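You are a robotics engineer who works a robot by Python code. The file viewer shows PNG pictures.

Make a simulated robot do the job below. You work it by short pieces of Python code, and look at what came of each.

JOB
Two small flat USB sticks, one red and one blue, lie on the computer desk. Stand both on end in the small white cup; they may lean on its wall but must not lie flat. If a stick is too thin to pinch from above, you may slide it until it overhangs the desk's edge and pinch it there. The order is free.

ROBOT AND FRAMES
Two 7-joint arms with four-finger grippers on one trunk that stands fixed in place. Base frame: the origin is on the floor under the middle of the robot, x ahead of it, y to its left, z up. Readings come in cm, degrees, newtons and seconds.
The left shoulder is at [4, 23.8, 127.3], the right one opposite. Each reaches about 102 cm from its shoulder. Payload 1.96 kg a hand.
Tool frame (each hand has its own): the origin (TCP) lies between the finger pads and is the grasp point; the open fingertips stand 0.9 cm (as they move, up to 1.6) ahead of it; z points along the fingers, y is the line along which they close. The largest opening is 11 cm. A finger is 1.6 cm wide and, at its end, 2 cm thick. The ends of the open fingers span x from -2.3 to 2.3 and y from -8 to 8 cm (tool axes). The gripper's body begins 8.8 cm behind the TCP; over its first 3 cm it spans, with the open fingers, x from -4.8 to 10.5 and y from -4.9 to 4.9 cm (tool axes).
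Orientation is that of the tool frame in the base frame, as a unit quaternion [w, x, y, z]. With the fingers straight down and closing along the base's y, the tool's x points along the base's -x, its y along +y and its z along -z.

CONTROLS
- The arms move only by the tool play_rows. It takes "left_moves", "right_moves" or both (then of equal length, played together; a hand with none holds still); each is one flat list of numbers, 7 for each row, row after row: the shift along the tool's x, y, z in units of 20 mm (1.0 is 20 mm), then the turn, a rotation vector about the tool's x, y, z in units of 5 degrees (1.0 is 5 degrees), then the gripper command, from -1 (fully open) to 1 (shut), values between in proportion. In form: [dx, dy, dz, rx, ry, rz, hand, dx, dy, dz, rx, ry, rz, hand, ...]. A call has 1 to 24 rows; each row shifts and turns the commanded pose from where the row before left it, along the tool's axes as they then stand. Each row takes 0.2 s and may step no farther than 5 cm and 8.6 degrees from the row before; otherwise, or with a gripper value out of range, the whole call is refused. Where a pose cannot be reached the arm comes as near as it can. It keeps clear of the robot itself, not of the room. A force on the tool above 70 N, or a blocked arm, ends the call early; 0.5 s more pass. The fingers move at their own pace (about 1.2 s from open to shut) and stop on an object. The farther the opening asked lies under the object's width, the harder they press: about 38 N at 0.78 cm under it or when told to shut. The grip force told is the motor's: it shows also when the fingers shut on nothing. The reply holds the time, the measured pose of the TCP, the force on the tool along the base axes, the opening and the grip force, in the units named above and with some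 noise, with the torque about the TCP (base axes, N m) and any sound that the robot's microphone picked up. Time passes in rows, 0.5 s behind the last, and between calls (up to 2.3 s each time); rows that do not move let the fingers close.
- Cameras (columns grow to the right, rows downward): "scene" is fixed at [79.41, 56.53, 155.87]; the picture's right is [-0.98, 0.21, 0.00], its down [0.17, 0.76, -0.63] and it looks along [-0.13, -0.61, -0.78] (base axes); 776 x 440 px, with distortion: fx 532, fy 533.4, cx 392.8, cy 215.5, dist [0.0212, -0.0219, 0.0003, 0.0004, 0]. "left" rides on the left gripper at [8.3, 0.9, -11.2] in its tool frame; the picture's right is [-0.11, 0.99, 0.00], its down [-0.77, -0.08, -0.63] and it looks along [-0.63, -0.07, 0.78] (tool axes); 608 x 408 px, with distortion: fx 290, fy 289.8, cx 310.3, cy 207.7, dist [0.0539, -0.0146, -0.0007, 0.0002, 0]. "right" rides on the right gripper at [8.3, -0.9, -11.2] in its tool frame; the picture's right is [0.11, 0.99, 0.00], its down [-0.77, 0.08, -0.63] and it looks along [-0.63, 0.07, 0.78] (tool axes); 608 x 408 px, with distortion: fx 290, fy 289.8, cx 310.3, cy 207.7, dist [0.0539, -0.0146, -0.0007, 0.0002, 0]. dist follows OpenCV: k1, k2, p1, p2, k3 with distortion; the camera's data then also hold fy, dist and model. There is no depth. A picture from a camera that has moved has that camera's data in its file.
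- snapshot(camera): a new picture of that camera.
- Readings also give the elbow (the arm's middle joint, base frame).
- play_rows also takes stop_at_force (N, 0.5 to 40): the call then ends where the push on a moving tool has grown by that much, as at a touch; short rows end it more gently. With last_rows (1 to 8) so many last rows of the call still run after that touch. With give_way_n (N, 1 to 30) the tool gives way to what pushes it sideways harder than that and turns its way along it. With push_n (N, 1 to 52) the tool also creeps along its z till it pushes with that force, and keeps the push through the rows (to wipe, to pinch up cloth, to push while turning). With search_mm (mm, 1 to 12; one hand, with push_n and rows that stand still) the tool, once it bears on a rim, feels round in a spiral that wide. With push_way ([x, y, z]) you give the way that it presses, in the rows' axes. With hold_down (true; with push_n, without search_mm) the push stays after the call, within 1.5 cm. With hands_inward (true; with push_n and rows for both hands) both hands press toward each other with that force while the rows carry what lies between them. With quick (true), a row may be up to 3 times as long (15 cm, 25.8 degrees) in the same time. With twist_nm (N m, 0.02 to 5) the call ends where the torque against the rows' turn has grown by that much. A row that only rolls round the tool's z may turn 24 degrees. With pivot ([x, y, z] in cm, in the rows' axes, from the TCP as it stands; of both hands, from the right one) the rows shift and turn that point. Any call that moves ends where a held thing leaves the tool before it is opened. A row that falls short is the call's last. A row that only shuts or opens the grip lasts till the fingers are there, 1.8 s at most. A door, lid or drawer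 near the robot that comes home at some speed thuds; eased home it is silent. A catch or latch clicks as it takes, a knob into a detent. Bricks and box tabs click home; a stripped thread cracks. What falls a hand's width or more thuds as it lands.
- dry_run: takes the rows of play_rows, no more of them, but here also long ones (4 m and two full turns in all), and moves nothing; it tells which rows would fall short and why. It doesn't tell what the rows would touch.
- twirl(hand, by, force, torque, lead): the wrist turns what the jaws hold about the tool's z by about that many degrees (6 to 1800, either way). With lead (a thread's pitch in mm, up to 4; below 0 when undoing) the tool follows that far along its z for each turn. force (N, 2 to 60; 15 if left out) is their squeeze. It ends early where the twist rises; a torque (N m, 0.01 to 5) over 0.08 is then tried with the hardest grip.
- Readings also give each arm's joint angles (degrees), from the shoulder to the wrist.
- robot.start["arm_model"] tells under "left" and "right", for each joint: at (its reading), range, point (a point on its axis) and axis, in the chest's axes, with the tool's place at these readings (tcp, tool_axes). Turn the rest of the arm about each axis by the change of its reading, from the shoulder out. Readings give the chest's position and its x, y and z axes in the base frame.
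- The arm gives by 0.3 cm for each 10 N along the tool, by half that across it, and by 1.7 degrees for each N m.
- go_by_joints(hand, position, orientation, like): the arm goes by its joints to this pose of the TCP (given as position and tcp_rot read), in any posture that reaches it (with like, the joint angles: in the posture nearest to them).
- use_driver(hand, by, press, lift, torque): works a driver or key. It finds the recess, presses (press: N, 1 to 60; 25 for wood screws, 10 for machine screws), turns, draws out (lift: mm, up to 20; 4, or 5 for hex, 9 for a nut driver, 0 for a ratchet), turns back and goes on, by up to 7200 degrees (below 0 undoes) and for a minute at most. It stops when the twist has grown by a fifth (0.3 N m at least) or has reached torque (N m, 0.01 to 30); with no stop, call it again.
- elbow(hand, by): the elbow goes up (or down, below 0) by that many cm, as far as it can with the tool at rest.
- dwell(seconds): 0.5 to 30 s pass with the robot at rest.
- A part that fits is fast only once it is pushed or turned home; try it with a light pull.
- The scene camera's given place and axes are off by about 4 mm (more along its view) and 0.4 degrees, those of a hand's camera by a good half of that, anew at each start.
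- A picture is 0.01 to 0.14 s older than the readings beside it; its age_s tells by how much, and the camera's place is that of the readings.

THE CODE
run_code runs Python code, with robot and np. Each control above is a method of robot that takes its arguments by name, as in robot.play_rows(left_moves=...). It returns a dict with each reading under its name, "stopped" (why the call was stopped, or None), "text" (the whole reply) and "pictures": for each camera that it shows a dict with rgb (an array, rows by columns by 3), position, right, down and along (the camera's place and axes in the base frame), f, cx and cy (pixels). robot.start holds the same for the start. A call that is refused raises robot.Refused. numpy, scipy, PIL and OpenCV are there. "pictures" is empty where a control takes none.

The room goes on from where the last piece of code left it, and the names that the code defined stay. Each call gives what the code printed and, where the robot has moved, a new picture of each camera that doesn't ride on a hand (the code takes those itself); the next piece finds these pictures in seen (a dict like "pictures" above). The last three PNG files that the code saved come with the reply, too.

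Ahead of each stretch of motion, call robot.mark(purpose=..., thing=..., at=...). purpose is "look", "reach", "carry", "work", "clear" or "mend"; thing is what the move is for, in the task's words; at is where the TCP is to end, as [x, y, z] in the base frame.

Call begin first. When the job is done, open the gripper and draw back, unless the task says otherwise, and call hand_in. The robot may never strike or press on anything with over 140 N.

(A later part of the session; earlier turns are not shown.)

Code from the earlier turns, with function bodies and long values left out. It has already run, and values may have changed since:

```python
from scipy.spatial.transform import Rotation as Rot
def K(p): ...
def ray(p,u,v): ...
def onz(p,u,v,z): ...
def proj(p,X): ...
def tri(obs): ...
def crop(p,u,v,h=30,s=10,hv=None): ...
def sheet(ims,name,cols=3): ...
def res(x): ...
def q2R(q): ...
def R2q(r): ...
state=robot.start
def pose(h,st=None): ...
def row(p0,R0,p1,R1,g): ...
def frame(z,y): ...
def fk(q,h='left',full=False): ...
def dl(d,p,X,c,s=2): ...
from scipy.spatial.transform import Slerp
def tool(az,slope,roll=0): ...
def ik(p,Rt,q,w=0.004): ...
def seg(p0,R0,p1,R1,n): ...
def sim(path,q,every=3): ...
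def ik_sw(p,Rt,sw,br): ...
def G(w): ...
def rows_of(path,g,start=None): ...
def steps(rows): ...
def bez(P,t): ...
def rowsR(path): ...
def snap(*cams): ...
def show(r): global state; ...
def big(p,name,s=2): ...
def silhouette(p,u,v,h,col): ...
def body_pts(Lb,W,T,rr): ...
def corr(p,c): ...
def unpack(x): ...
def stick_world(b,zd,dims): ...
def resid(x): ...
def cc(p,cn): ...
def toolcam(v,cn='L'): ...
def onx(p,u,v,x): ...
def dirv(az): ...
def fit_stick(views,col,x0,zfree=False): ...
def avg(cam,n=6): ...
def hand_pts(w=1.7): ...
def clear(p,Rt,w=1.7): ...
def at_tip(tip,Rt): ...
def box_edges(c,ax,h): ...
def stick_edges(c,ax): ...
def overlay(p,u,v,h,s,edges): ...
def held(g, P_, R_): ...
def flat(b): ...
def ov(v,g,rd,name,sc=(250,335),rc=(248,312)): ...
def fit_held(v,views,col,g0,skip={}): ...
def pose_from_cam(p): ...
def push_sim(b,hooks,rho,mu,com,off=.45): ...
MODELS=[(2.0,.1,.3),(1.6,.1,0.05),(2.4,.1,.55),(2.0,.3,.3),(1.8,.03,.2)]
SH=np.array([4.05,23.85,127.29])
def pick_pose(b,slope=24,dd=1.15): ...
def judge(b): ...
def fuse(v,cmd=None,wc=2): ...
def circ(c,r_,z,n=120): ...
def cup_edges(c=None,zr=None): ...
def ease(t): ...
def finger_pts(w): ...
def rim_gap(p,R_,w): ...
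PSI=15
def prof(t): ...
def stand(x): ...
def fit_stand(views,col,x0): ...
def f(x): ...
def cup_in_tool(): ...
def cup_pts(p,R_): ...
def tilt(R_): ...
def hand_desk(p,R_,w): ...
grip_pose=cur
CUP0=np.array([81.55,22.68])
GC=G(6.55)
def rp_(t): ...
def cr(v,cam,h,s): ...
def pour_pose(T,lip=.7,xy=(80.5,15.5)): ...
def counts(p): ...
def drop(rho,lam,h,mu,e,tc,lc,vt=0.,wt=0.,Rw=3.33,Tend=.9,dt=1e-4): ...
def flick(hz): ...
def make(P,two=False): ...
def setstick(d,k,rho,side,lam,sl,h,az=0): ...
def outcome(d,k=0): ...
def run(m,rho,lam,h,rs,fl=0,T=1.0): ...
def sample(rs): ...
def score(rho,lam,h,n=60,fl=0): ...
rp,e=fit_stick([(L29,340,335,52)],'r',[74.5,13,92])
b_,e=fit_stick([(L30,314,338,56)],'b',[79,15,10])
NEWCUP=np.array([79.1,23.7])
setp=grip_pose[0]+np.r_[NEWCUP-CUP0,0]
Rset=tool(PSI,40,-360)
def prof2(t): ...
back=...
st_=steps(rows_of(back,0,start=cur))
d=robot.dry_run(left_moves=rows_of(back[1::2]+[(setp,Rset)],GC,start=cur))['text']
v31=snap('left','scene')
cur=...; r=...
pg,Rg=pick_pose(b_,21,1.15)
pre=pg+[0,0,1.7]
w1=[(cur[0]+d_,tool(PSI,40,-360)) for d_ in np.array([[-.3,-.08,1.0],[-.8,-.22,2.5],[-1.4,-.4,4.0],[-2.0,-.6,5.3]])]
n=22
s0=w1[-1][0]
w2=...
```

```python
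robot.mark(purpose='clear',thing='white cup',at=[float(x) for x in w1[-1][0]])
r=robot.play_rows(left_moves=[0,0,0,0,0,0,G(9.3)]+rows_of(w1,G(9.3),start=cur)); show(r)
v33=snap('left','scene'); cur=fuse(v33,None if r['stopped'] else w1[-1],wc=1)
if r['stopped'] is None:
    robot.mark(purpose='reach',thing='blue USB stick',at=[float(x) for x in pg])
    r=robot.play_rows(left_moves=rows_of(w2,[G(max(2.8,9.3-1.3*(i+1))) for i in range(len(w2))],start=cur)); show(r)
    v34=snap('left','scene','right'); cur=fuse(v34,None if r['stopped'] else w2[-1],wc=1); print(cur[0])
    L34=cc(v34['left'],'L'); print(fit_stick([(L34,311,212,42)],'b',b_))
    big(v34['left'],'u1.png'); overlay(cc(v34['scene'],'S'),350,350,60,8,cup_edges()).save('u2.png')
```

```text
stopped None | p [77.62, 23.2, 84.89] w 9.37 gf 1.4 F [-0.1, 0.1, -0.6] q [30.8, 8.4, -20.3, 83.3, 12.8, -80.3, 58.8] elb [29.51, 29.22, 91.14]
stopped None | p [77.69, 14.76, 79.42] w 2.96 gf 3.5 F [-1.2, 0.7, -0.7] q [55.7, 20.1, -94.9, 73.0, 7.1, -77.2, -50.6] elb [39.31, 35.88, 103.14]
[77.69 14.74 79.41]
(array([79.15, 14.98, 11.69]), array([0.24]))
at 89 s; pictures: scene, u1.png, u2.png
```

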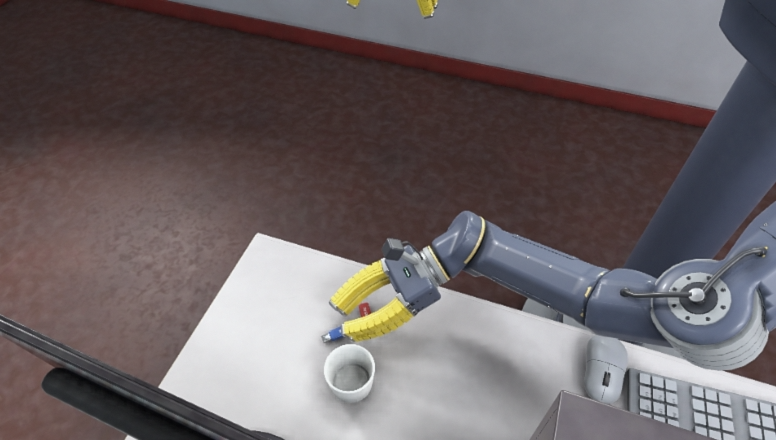

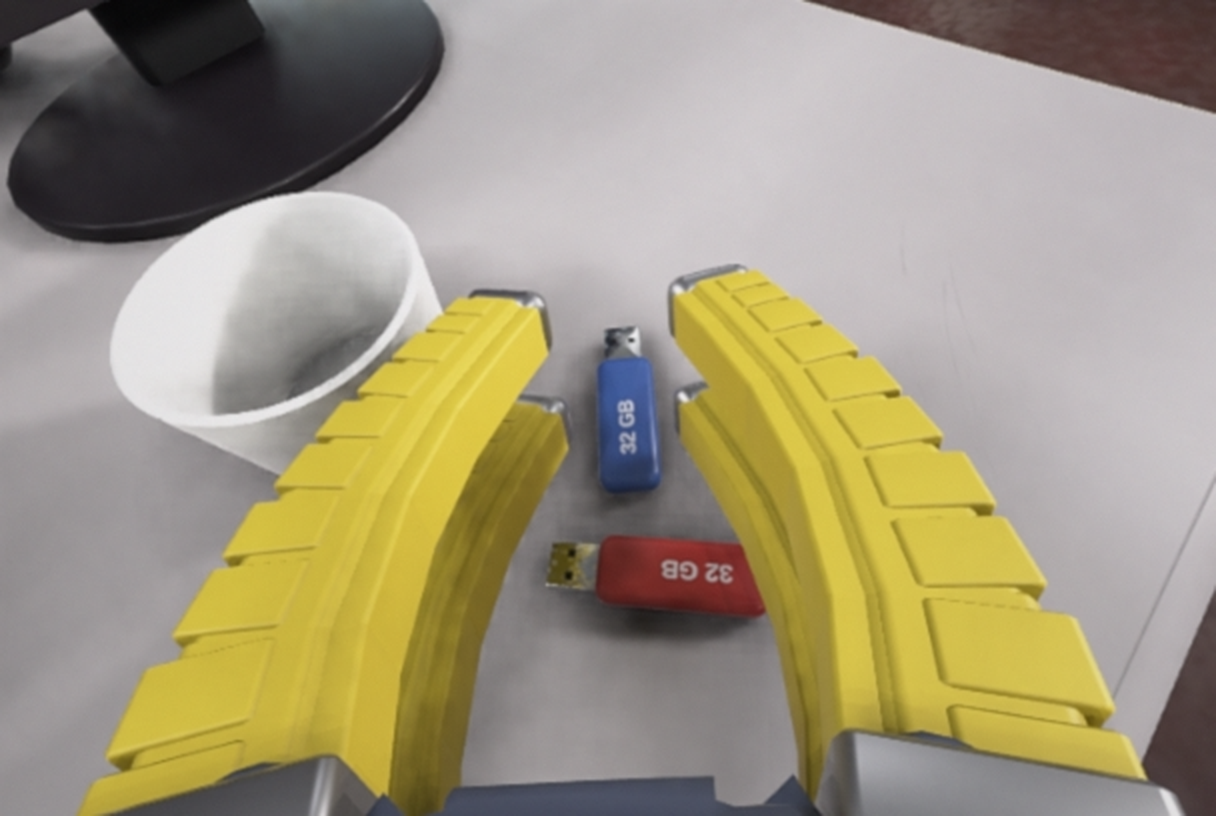

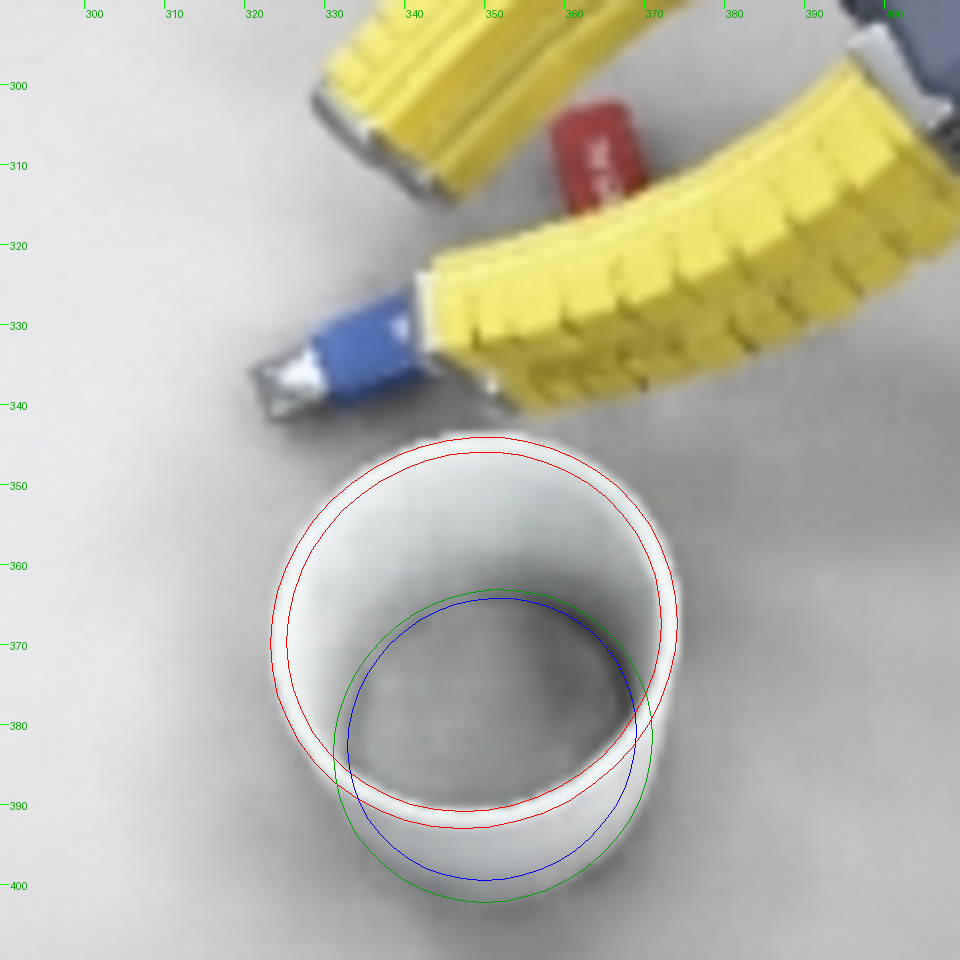

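```python
CUP=np.array([79.07,23.65]); b_=np.array([79.13,14.98,11.5])
def go_pinch(b,slope,dd,col,thing):
    global cur,r
    pg,Rg=pick_pose(b,slope,dd)
    zs=[78.7,78.1]+list(78.1-.1*np.arange(1,10)); sl=Slerp([0,1],Rot.concatenate([cur[1],Rg]))
    path=[(np.r_[(cur[0]+(pg-cur[0])*min(1,(i+1)/1.5))[:2],z],sl(min(1,(i+1)/2))) for i,z in enumerate(zs)]
    robot.mark(purpose='reach',thing=thing,at=[float(x) for x in pg])
    r=robot.play_rows(left_moves=rows_of(path,G(2.8),start=cur),stop_at_force=2.5); state_=r
    global state; state=r; print(r['stopped'],r['left_position'],r['left_wrist_force'])
    va=snap('left','scene'); cur=fuse(va)
    rr=fit_stick([(cc(va['left'],'L'),311,198,42)],col,b)[0]; e=cur[1].inv().apply(np.array([rr[0],rr[1],75.5])-2.22*dirv(rr[2])-cur[0]); print(cur[0],rr,'end in tool',e)
    if r['stopped'] and cur[0][2]<77.8 and abs(e[1])<.3 and -.45<e[2]<.12:
        r=robot.play_rows(left_moves=rows_of([(cur[0]+[0,0,.03],cur[1])]*4,[G(2.0),G(1.5),G(1.1),G(1.1)],start=cur)); show(r)
        vb=snap('left','scene'); cur=fuse(vb,cur); return va,vb
    return va,va
v35,v36=go_pinch(b_,21,1.15,'b','blue USB stick')
sheet([crop(v35['left'],312,215,80,5),crop(v36['left'],312,215,80,5)],'w1.png',2)
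```

```text
stopped in row 10 (left hand): the force on the tool changed by as much as was asked; the commanded pose now lies on the row's line, as far along as the tool got [77.82, 14.78, 77.55] [-0.5, 0.2, 1.7]
[77.81 14.82 77.52] [79.13 15.04 11.71] end in tool [-2.2   0.06 -0.1 ]
stopped None | p [77.8, 14.64, 77.75] w 1.64 gf 18.8 F [0.5, 0.3, 1.5] q [55.1, 18.7, -96.2, 69.6, 5.9, -76.0, -48.7] elb [39.22, 34.78, 102.24]
at 93 s; pictures: scene, w1.png
```

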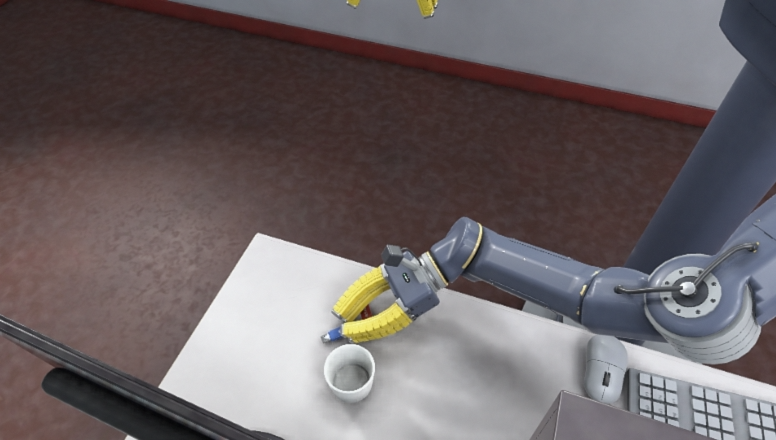

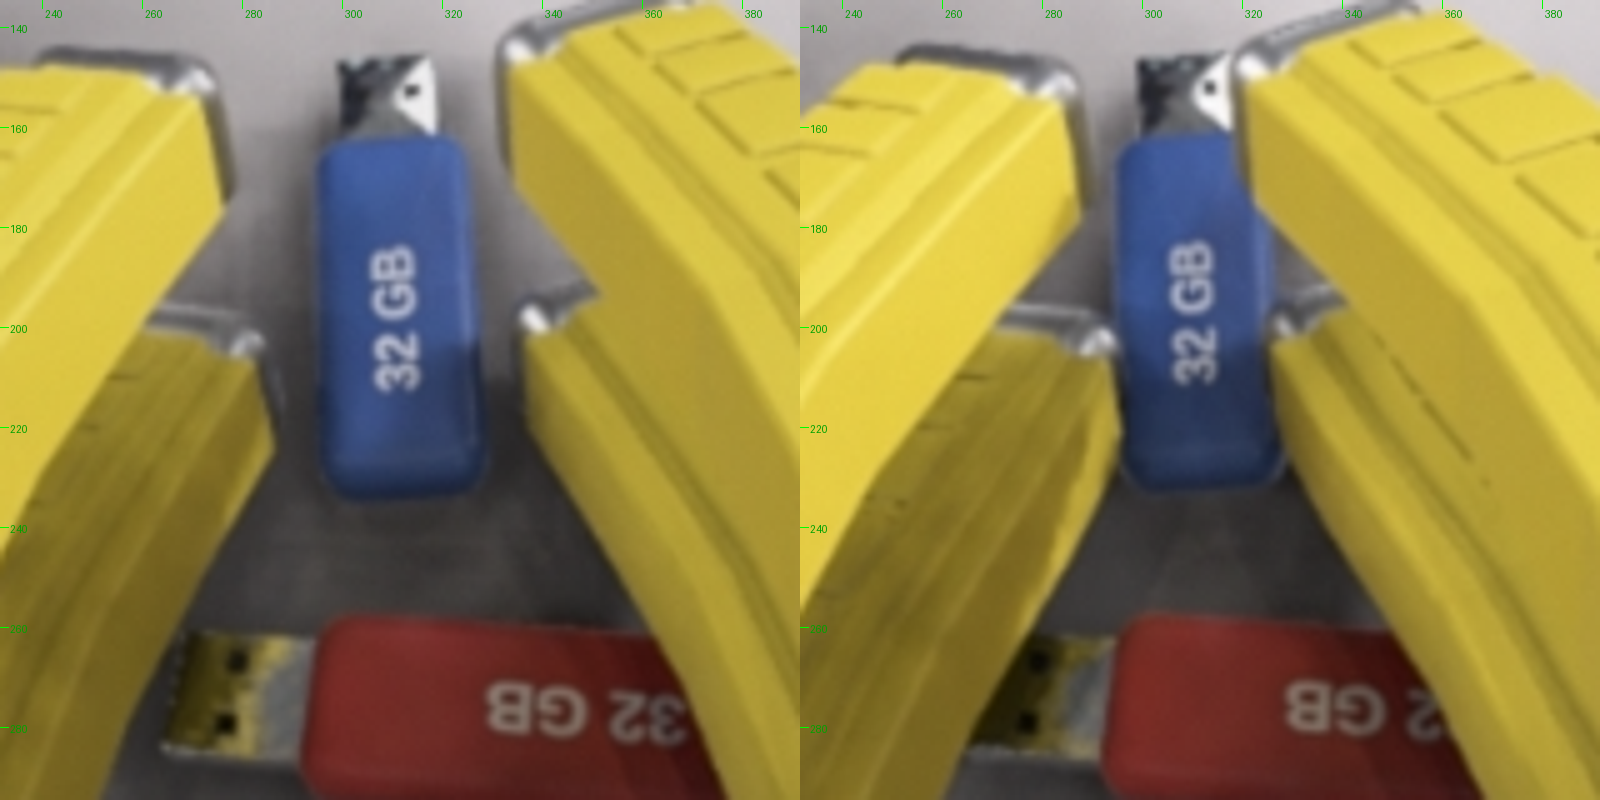

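```python
AL=21; uA=np.array([np.sin(np.radians(AL)),0,np.cos(np.radians(AL))])
tipT=np.array([-2.15,0.02,-0.02])+5.74*uA; g=np.r_[tipT-3.52*uA,-AL,0]; print(tipT)
print(fit_stick([(L34,340,288,48)],'r',rp))
H=[(76.7,11.0,5),(75.9,10.9,5),(75.1,10.8,5),(74.3,10.9,5),(73.55,11.3,5),(72.95,11.85,5),(72.5,12.5,5)]
for m in MODELS+[(2.2,.15,.4)]:
    o=push_sim(rp,H,*m,off=.4); print('  ',o[-2],o[-1],judge(o[-1]))
Rh=tool(5,87,-180); t0=cur[0]+cur[1].apply(tipT); n=12
ctrl=[t0,t0+[-.2,-.1,4.5],[78,11.5,80.5],[76.7,11,79.5],[76.7,11,76.6]]
pa=[at_tip(bez(ctrl,t),tool(11.5-6.5*t,21+66*np.clip((t-.06)/.85,0,1),-180)) for t in np.arange(1,n+1)/n]
for p_,R_ in pa: print(p_+R_.apply(tipT),clear(p_,R_))
print(steps(rows_of(pa,0,start=cur)))
ph=[at_tip([h[0],h[1],75.5],Rh) for h in H]
print(robot.dry_run(left_moves=rows_of(pa+ph,G(1.1),start=cur))['text'])
q=sim(pa+ph,np.array(state['left_joint angles']),4)
```

```text
[-0.09  0.02  5.34]
(array([74.76, 12.71, 90.99]), array([13.22]))
   [72.64 13.85 46.14 -1.13] [72.28 14.34 36.28 -0.94] (np.float64(68.4), np.float64(6.1))
   [73.06 13.87 34.07 -1.28] [72.87 14.33 20.91 -1.22] (np.float64(65.2), np.float64(4.9))
   [72.37 13.76 54.5  -1.03] [71.91 14.22 46.92 -0.75] (np.float64(71.2), np.float64(7.1))
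   [72.76 14.01 47.32 -1.36] [72.5  14.53 37.59 -1.25] (np.float64(68.8), np.float64(5.9))
   [72.78 13.81 39.96 -1.11] [72.46 14.3  28.47 -0.95] (np.float64(66.5), np.float64(5.5))
   [72.52 13.86 51.1  -1.14] [72.13 14.35 42.55 -0.93] (np.float64(70.0), np.float64(6.6))
[82.43 15.56 76.92] [ 1.3  2.  19.8]
[81.94 15.14 77.95] [ 2.8  2.6 20.1]
[81.29 14.57 78.71] [ 4.1  3.3 20.6]
[80.54 13.92 79.22] [ 5.   4.2 21.2]
[79.76 13.27 79.51] [ 5.8  5.  21.8]
[79.   12.65 79.6 ] [ 6.4  5.7 21.6]
[78.31 12.11 79.5 ] [ 6.7  6.1 21.1]
[77.73 11.67 79.23] [ 6.8  6.3 20.6]
[77.27 11.34 78.81] [ 6.8  6.3 20. ]
[76.94 11.13 78.22] [ 6.5  6.2 19.2]
[76.76 11.03 77.49] [ 6.1  5.9 18.5]
[76.7 11.  76.6] [ 5.2  5.4 18.6]
(np.float64(1.616490416627847), np.float64(6.493196669319552))
every row is in reach
3 [76.69 13.31 82.88] [ 64.  23. -93.  81.  39. -77. -68.] err 0.00 elb [ 42.  38. 109.] wr [60. 11. 98.]
7 [75.84 11.45 84.22] [ 70.  19. -89.  70.  77. -81. -91.] err 0.00 elb [ 45.  35. 113.] wr [ 67.  10. 105.]
11 [76.51 11.   81.94] [  70.    8.  -83.   42.   98.  -90. -114.] err 0.00 elb [ 46.  27. 113.] wr [ 75.  11. 105.]
15 [74.11 10.9  80.84] [  69.   12.  -84.   51.   97.  -90. -108.] err 0.00 elb [ 45.  30. 112.] wr [ 73.  11. 104.]
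18 [72.31 12.5  80.84] [  68.   16.  -85.   58.   97.  -91. -104.] err 0.00 elb [ 45.  33. 112.] wr [ 71.  12. 104.]
at 93 s; pictures: scene
```

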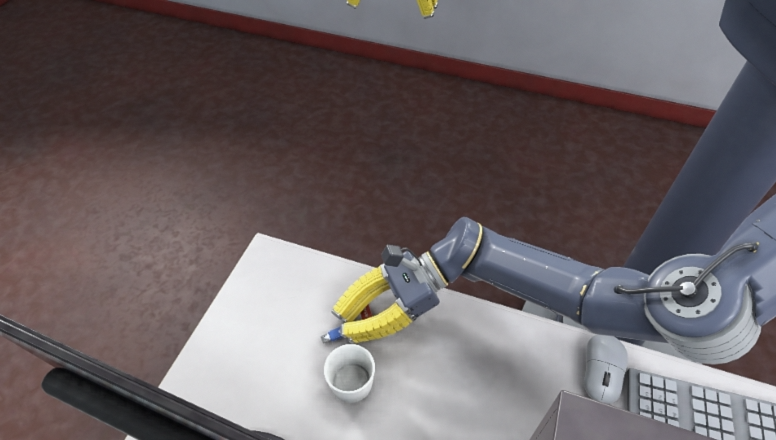

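```python
robot.mark(purpose='mend',thing='red USB stick, turned toward the hand with the blue stick as a hook',at=[float(x) for x in ph[-1][0]])
r=robot.play_rows(left_moves=rows_of(pa,G(1.1),start=cur)); show(r)
v37=snap('left','scene','right'); cur=fuse(v37,None if r['stopped'] else pa[-1]); print(cur[0]+cur[1].apply(tipT))
E=[(stick_edges(*held(g,*cur)),(0,255,0)),(stick_edges(*flat(rp)),(0,0,0))]
sheet([overlay(cc(v37['left'],'L'),305,185,60,6,E),overlay(cc(v37['scene'],'S'),355,305,36,10,E),overlay(cc(v37['right'],'R'),318,295,30,12,E)],'x1.png')
```

```text
stopped None | p [76.45, 10.97, 81.99] w 1.58 gf 17.7 F [0.3, -0.6, 0.2] q [70.3, 8.3, -83.4, 41.8, 98.7, -90.0, -114.0] elb [45.74, 26.89, 112.69]
[76.69 10.97 76.6 ]
at 96 s; pictures: scene
```

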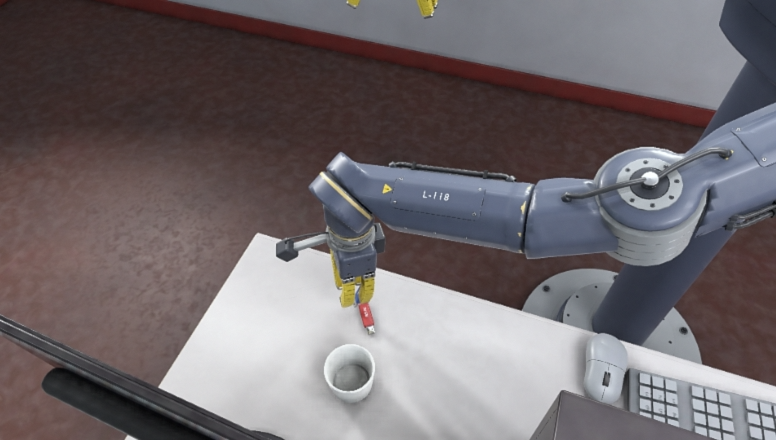

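View /workdir/runs/start0/x1.png

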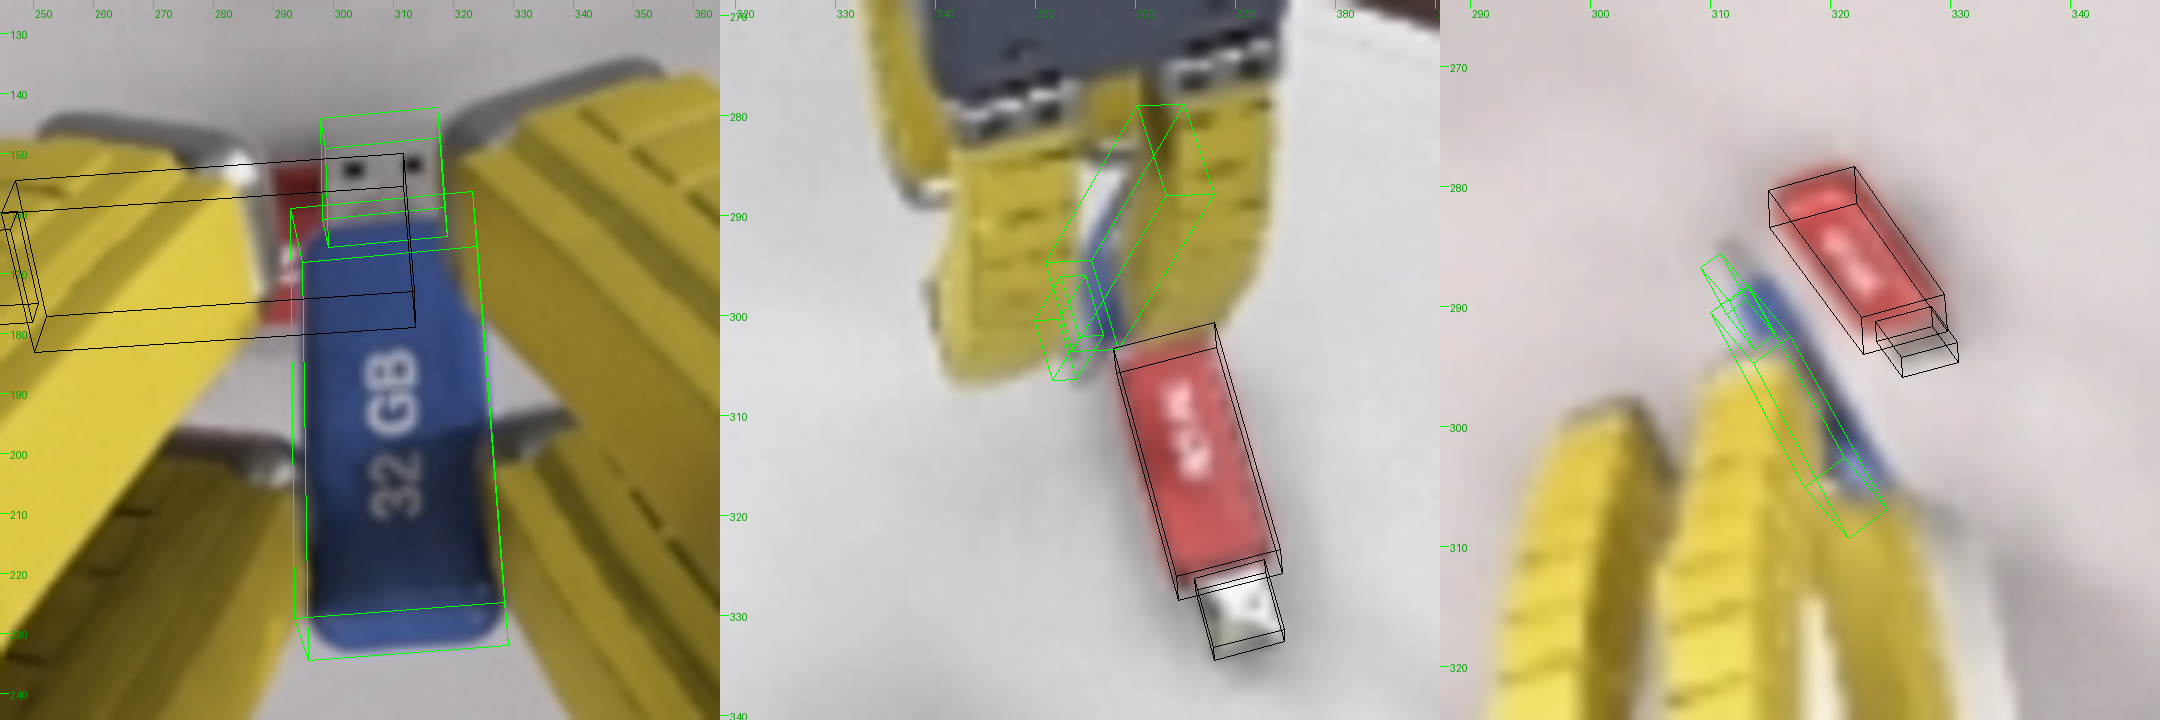

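```python
tipT=np.array([-0.37,0.02,5.55]); g=np.r_[tipT-3.52*uA,-AL,0]
H[0]=(76.45,11.0,5)
ph=[at_tip([76.45,11.0,75.8],Rh)]+[at_tip([h[0],h[1],75.45],Rh) for h in H]
r=robot.play_rows(left_moves=rows_of(ph,G(1.1),start=cur),stop_at_force=4); show(r)
v38=snap('left','scene','right'); cur=fuse(v38,None if r['stopped'] else ph[-1]); print(cur[0]+cur[1].apply(tipT))
rp2=np.array([72.2,14.3,42])
E=[(stick_edges(*held(g,*cur)),(0,255,0)),(stick_edges(*flat(rp2)),(0,0,0))]
sheet([overlay(cc(v38['left'],'L'),305,165,75,5,E),overlay(cc(v38['scene'],'S'),378,310,37,10,E),overlay(cc(v38['right'],'R'),330,292,31,12,E)],'x2.png')
```

```text
stopped None | p [72.47, 12.58, 80.99] w 1.58 gf 17.8 F [-0.1, -0.3, 0.2] q [68.5, 15.6, -84.7, 57.2, 97.5, -91.2, -105.0] elb [44.46, 32.66, 111.76]
[72.47 12.5  75.42]
at 98 s; pictures: scene
```

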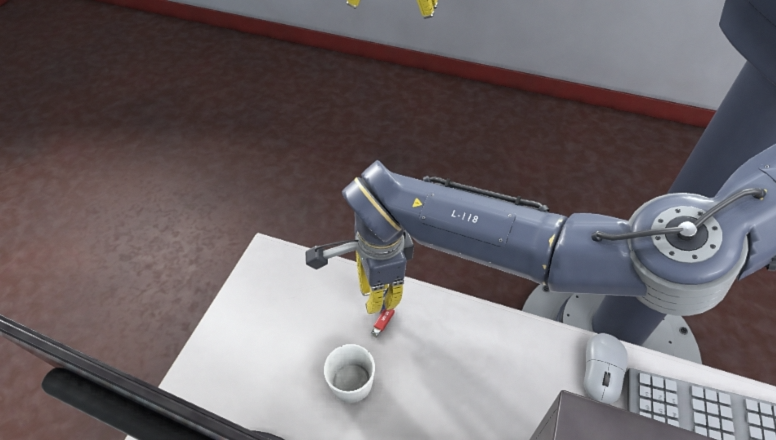

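View /workdir/runs/start0/x2.png

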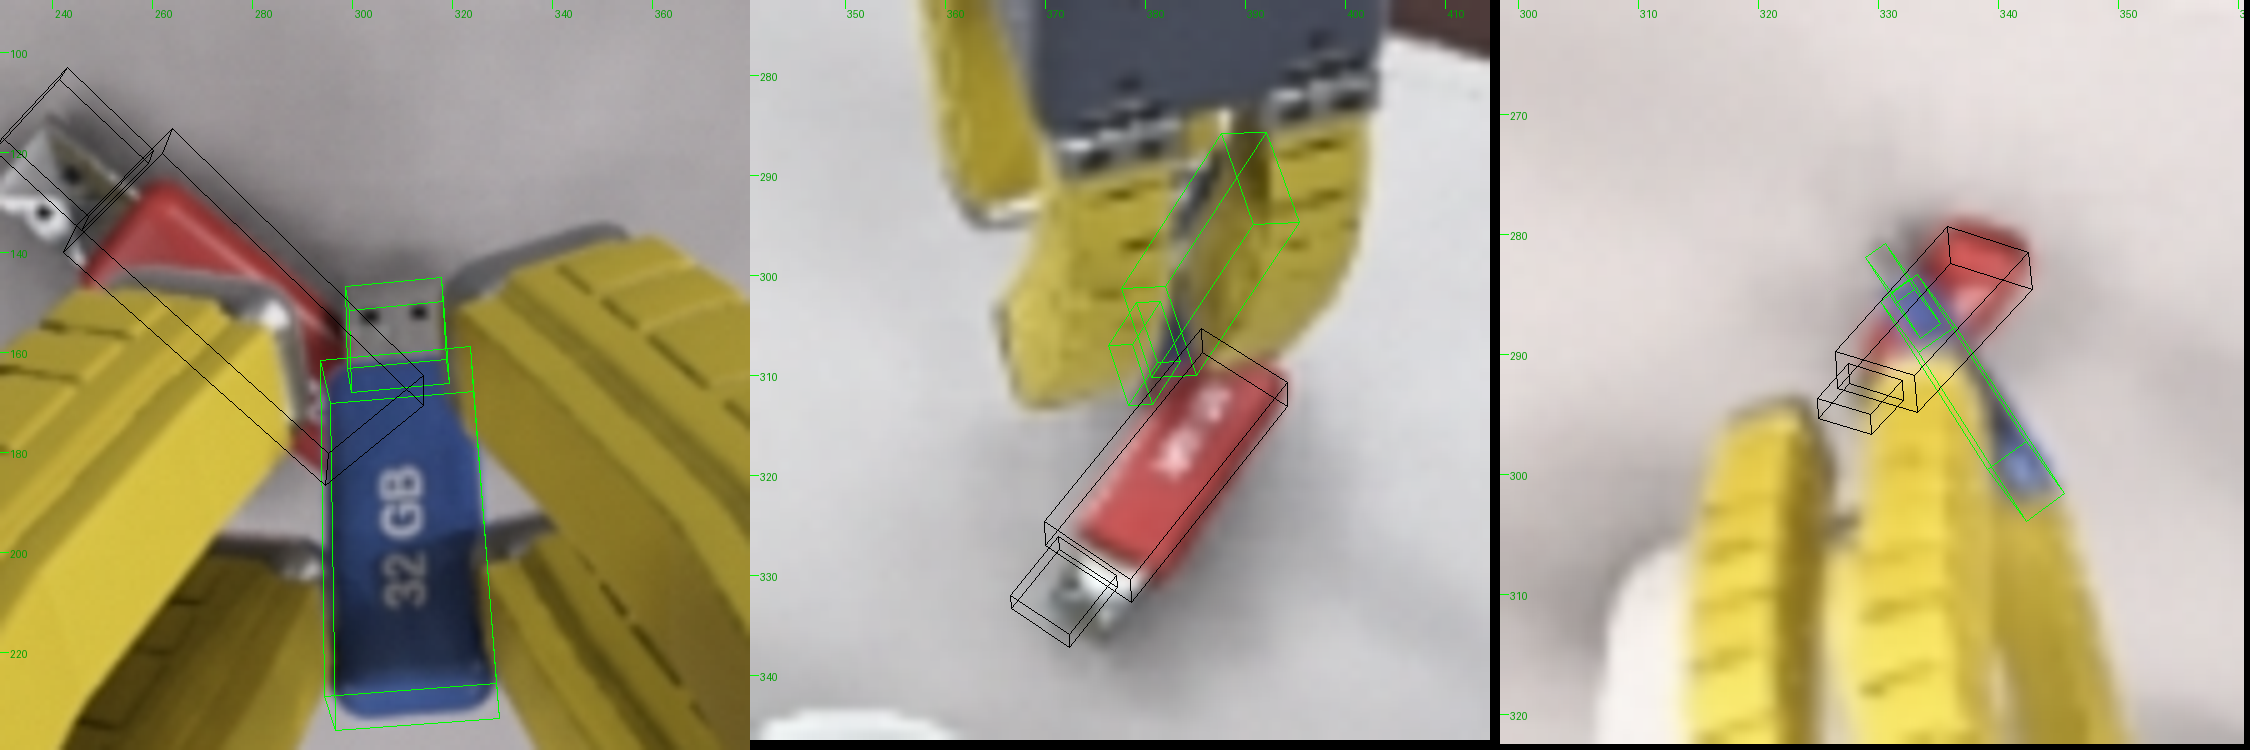

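```python
Rk=tool(5,90.5,-180); fxy=CUP-.55*dirv(5)[:2]; t0=cur[0]+cur[1].apply(tipT); n=11
ctrl=[t0,t0+[.6,-.5,6],[75,17,85],[*fxy,86.5],[*fxy,79.3]]
pa=[at_tip(bez(ctrl,t),tool(5,87+3.5*t,-180)) for t in np.arange(1,n+1)/n]
for p_,R_ in pa: 
    tp=p_+R_.apply(tipT); print(tp,round(np.linalg.norm(tp[:2]-CUP),1),clear(p_,R_))
endp=(np.r_[pa[-1][0][:2],82.12],Rk); print(endp[0]+Rk.apply(tipT),np.linalg.norm(endp[0]-Rk.apply([0,0,22.78])-SH))
d=robot.dry_run(left_moves=rows_of(pa+[endp],G(1.1),start=cur))['text'];print(d)
if d.startswith('every'):
    robot.mark(purpose='carry',thing='blue USB stick',at=[float(x) for x in endp[0]])
    r=robot.play_rows(left_moves=rows_of(pa,G(1.1),start=cur)); show(r)
    v39=snap('left','scene','right'); cur=fuse(v39,None if r['stopped'] else pa[-1]); print(cur[0]+cur[1].apply(tipT))
    E=cup_edges()+[(stick_edges(*held(g,*cur)),(0,255,0))]
    sheet([overlay(cc(v39['left'],'L'),305,160,90,4,E),overlay(cc(v39['scene'],'S'),350,367,36,10,E),overlay(cc(v39['right'],'R'),321,328,30,12,E)],'x3.png')
```

```text
[72.75 12.58 77.48] 12.7 [ 6.3  5.5 19.1]
[73.17 13.13 79.3 ] 12.1 [ 8.1  5.5 18.4]
[73.71 14.07 80.87] 11.0 [ 9.7  5.7 17.3]
[74.35 15.31 82.17] 9.6 [11.   6.1 15.8]
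[75.08 16.76 83.16] 8.0 [12.   6.7 14.2]
[75.85 18.32 83.79] 6.2 [12.7  7.3 12.4]
[76.62 19.87 84.02] 4.5 [12.9  7.5 10.6]
[77.34 21.3  83.77] 2.9 [12.7  7.2  9. ]
[77.94 22.49 82.96] 1.6 [11.9  6.4  7.6]
[78.36 23.3  81.51] 0.8 [10.4  4.9  6.6]
[78.52 23.6  79.3 ] 0.6 [8.2 2.7 6.2]
[78.52 23.6  76.57] 78.35285588348238
every row is in reach
stopped None | p [78.88, 23.65, 84.86] w 1.58 gf 17.9 F [-0.8, -1.1, 0.2] q [72.7, 13.0, -78.9, 30.5, 104.3, -95.2, -129.1] elb [46.18, 30.45, 114.92]
[78.48 23.56 79.27]
at 101 s; pictures: scene
```

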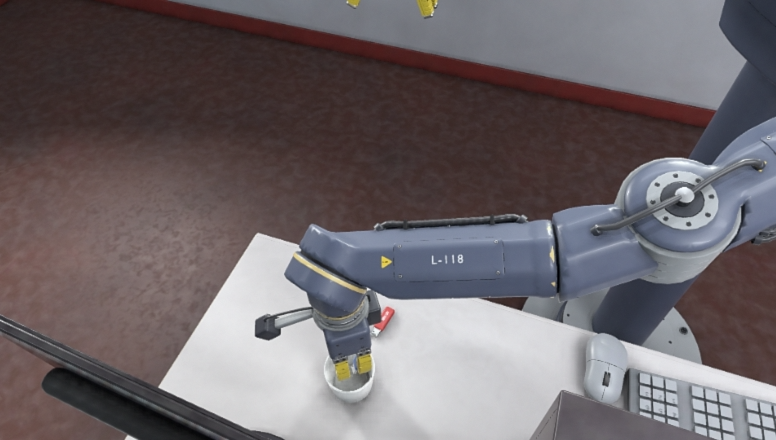

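View /workdir/runs/start0/x3.png

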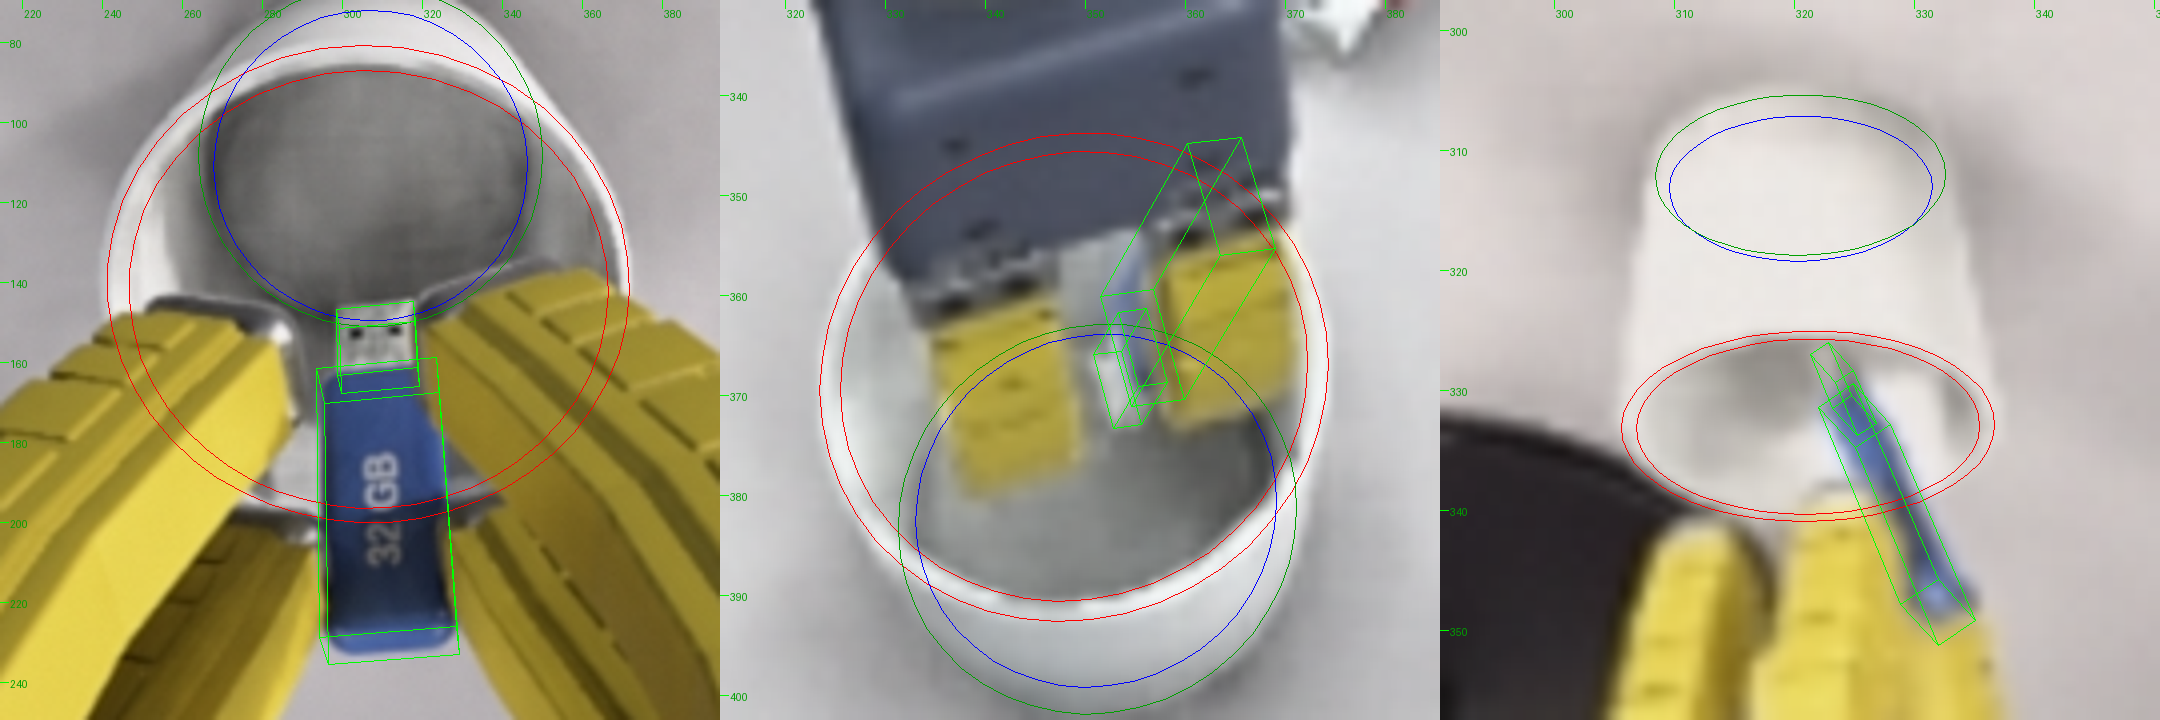

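```python
xy=endp[0][:2]+[.07,0]
dn=[(np.r_[xy,z],Rk) for z in (83.9,83.0,82.5,82.25,82.12)]
r=robot.play_rows(left_moves=rows_of(dn,G(1.1),start=cur),stop_at_force=2.2); show(r)
v40=snap('left','scene'); cur=fuse(v40,None if r['stopped'] else dn[-1]); print(cur[0],cur[0]+cur[1].apply(tipT))
if r['stopped'] is None:
    robot.mark(purpose='clear',thing='blue USB stick',at=[float(x) for x in cur[0]])
    r=robot.play_rows(left_moves=[0,0,0,0,0,0,G(1.45),0,0,0,0,0,0,G(2.2)]); show(r)
v41=snap('left','scene','right')
sheet([crop(v40['left'],305,180,90,4),crop(v41['left'],305,180,90,4),crop(v41['scene'],350,367,36,10),crop(v41['right'],321,328,30,12)],'x4.png',2)
```

```text
stopped None | p [79.06, 23.78, 82.21] w 1.58 gf 18.0 F [0.0, 0.3, 0.1] q [71.6, 9.3, -78.1, 21.8, 102.5, -91.6, -135.6] elb [45.95, 27.67, 114.08]
[79.04 23.69 82.15] [78.63 23.63 76.61]
stopped None | p [79.06, 23.78, 82.2] w 2.32 gf 4.5 F [-0.8, -0.2, 0.2] q [71.6, 9.3, -78.2, 21.8, 102.5, -91.6, -135.6] elb [45.95, 27.67, 114.08]
at 104 s; pictures: scene, x4.png
```

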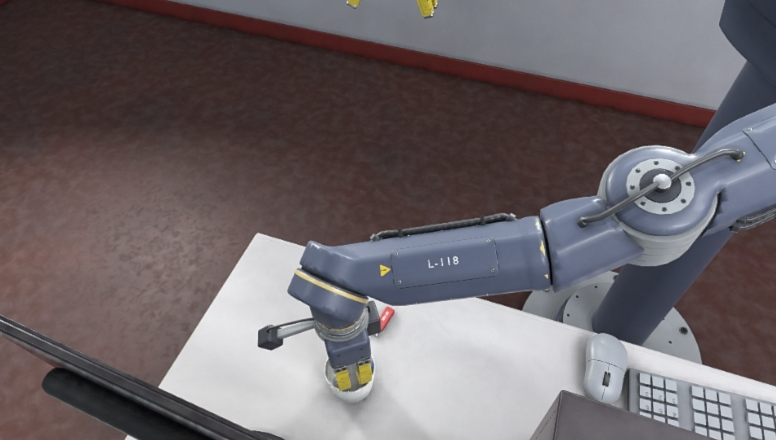

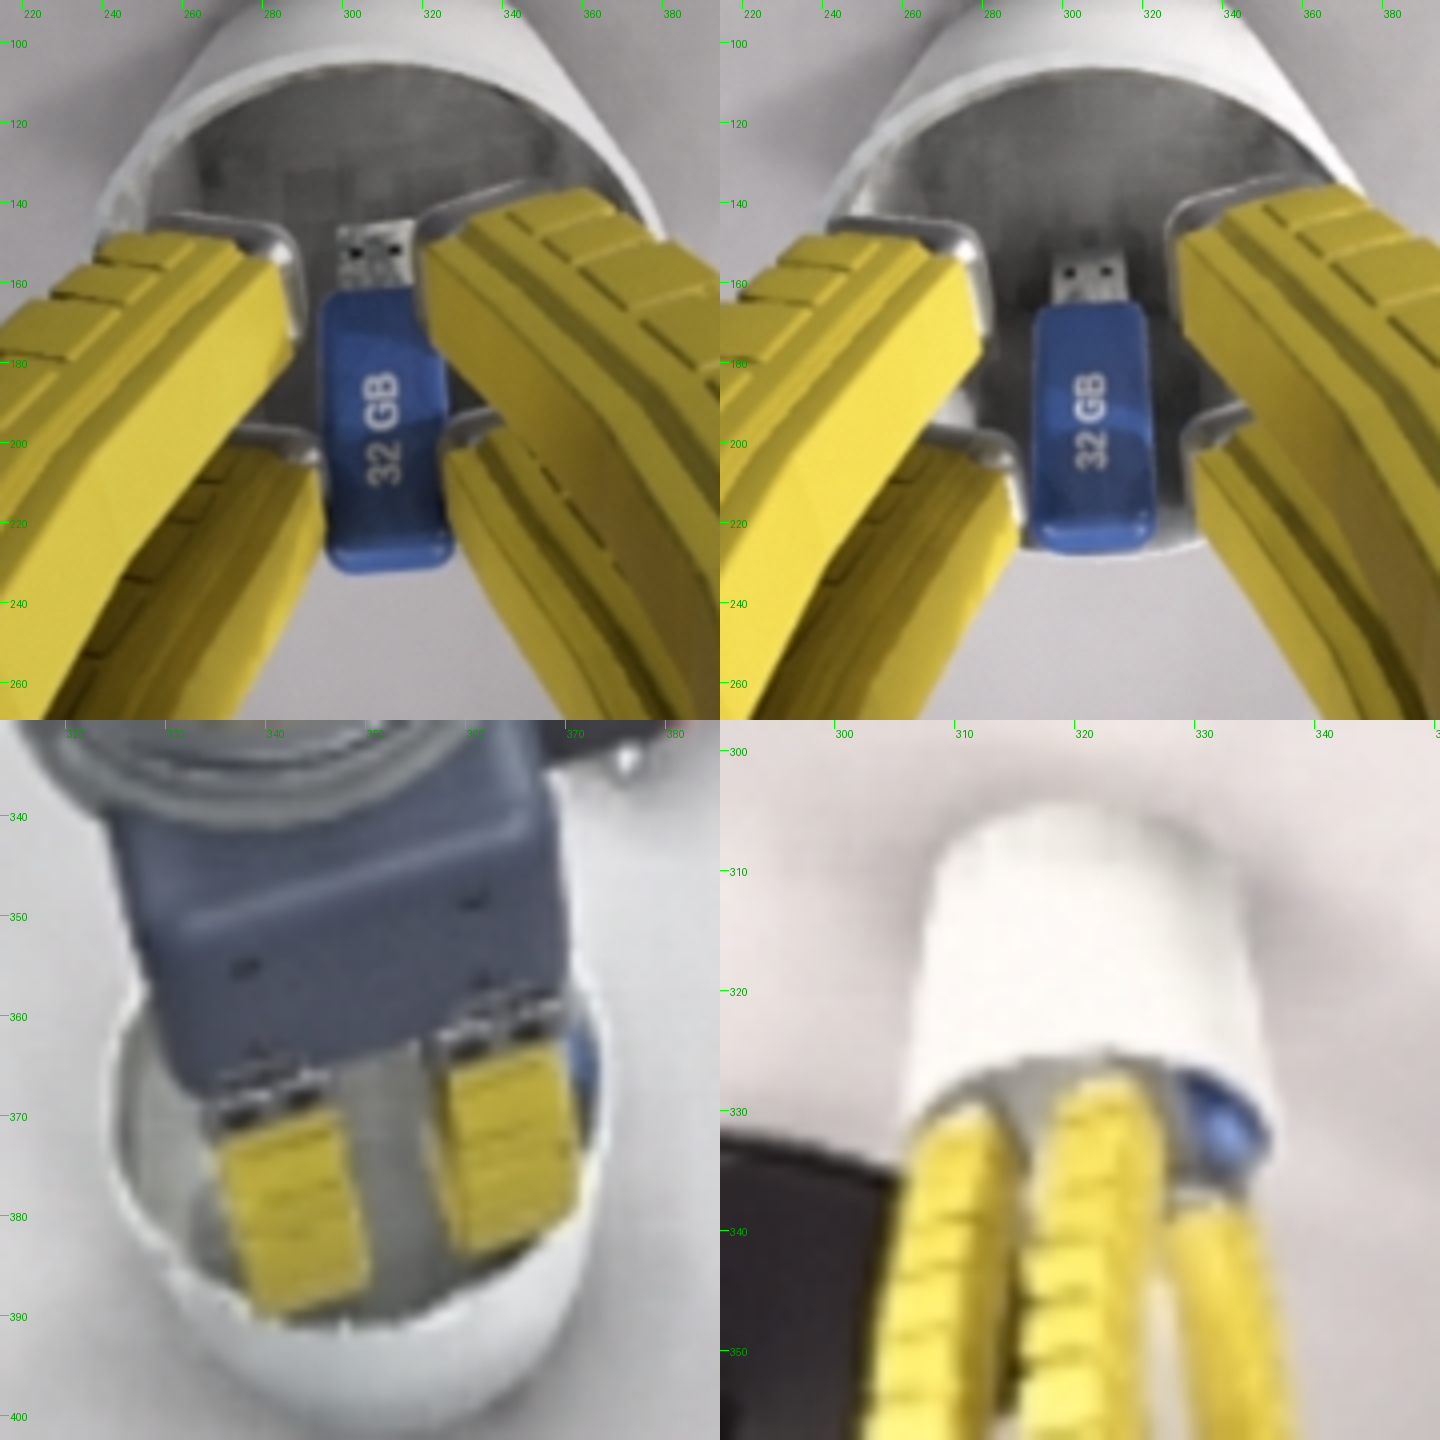

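```python
p=dict(v41['left'])
for k in('position','right','down','along'): p[k]=v40['left'][k]
L41=cc(p,'L')
xb,e=fit_stand([(L41,307,196,40,[])],'b',[78,23.6,75.3,185,15,0]); print(xb,np.abs(e).max(),xb[:2]-CUP)
overlay(L41,305,170,80,5,cup_edges()+[(stick_edges(*stand(xb)),(0,255,0))]).save('y1.png')
rp=fit_stick([(cc(v38['scene'],'S'),384,319,18)],'r',[72,14.3,45]); print(rp); rp=rp[0]
```

```text
[ 77.75  23.75  75.38 181.61  18.9    1.49] 0.8694261643174173 [-1.32  0.1 ]
(array([71.57, 13.74, 49.32]), array([3.32]))
at 104 s; pictures: y1.png
```

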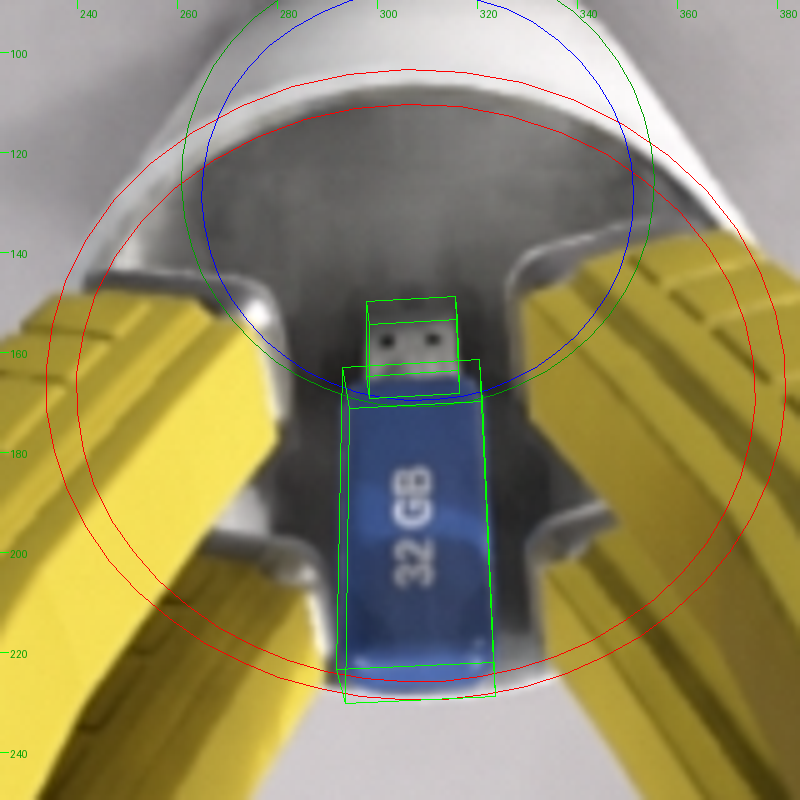

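```python
rp=np.array([71.85,14.25,46.])
pg,Rg=pick_pose(rp,21,1.15); pre=pg+[0,0,1.7]; print(pg)
n=15; ctrl=[cur[0],cur[0]+[-.6,0,9],[73,14,88],pre+[-.5,-.6,3],pre]
path=[(bez(ctrl,t),tool(5+41*ease(t),90.5-69.5*(.6*ease(t)+.4*t*t*(2-t)),-180)) for t in np.arange(1,n+1)/n]
print([tuple(clear(*x,2.9)[:2]) for x in path]); print(path[0][0],path[1][0])
st_=steps(rows_of(path,0,start=cur)); print(st_)
d=robot.dry_run(left_moves=rows_of(path+[(pg-[0,0,.4],Rg)],G(2.8),start=cur))['text'];print(d)
if d.startswith('every') and st_[1]<8.6:
    robot.mark(purpose='reach',thing='red USB stick',at=[float(x) for x in pg])
    r=robot.play_rows(left_moves=rows_of(path,[G(2.2)]*2+[G(2.8)]*(n-2),start=cur)); show(r)
    v42=snap('left','scene','right'); cur=fuse(v42,None if r['stopped'] else path[-1]); print(cur[0])
    L42=cc(v42['left'],'L'); rp,e=fit_stick([(L42,311,212,42)],'r',rp); print(rp,e)
    big(v42['left'],'y2.png'); overlay(cc(v42['scene'],'S'),360,345,60,8,cup_edges()+[(stick_edges(*stand(xb)),(0,255,0))]).save('y3.png')
```

```text
[70.9  13.27 77.73]
[(np.float64(7.6), np.float64(2.1)), (np.float64(9.0), np.float64(3.6)), (np.float64(9.9), np.float64(4.4)), (np.float64(10.2), np.float64(4.9)), (np.float64(10.2), np.float64(5.1)), (np.float64(9.9), np.float64(5.3)), (np.float64(9.3), np.float64(5.5)), (np.float64(8.5), np.float64(5.7)), (np.float64(7.5), np.float64(6.0)), (np.float64(6.5), np.float64(6.3)), (np.float64(5.5), np.float64(6.7)), (np.float64(4.4), np.float64(7.0)), (np.float64(3.4), np.float64(7.3)), (np.float64(2.5), np.float64(7.4)), (np.float64(1.7), np.float64(7.3))]
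[78.76 23.45 84.24] [78.28 22.82 85.75]
(np.float64(2.119441818725553), np.float64(7.662402904312893))
every row is in reach
stopped None | p [70.82, 13.21, 79.54] w 2.92 gf 3.7 F [-0.5, -0.3, -0.1] q [59.5, 5.3, -103.5, 63.8, 50.9, -124.9, -12.5] elb [41.96, 24.65, 103.93]
[70.86 13.24 79.47]
[71.87 14.14 47.67] [0.23]
at 107 s; pictures: scene, y2.png, y3.png
```

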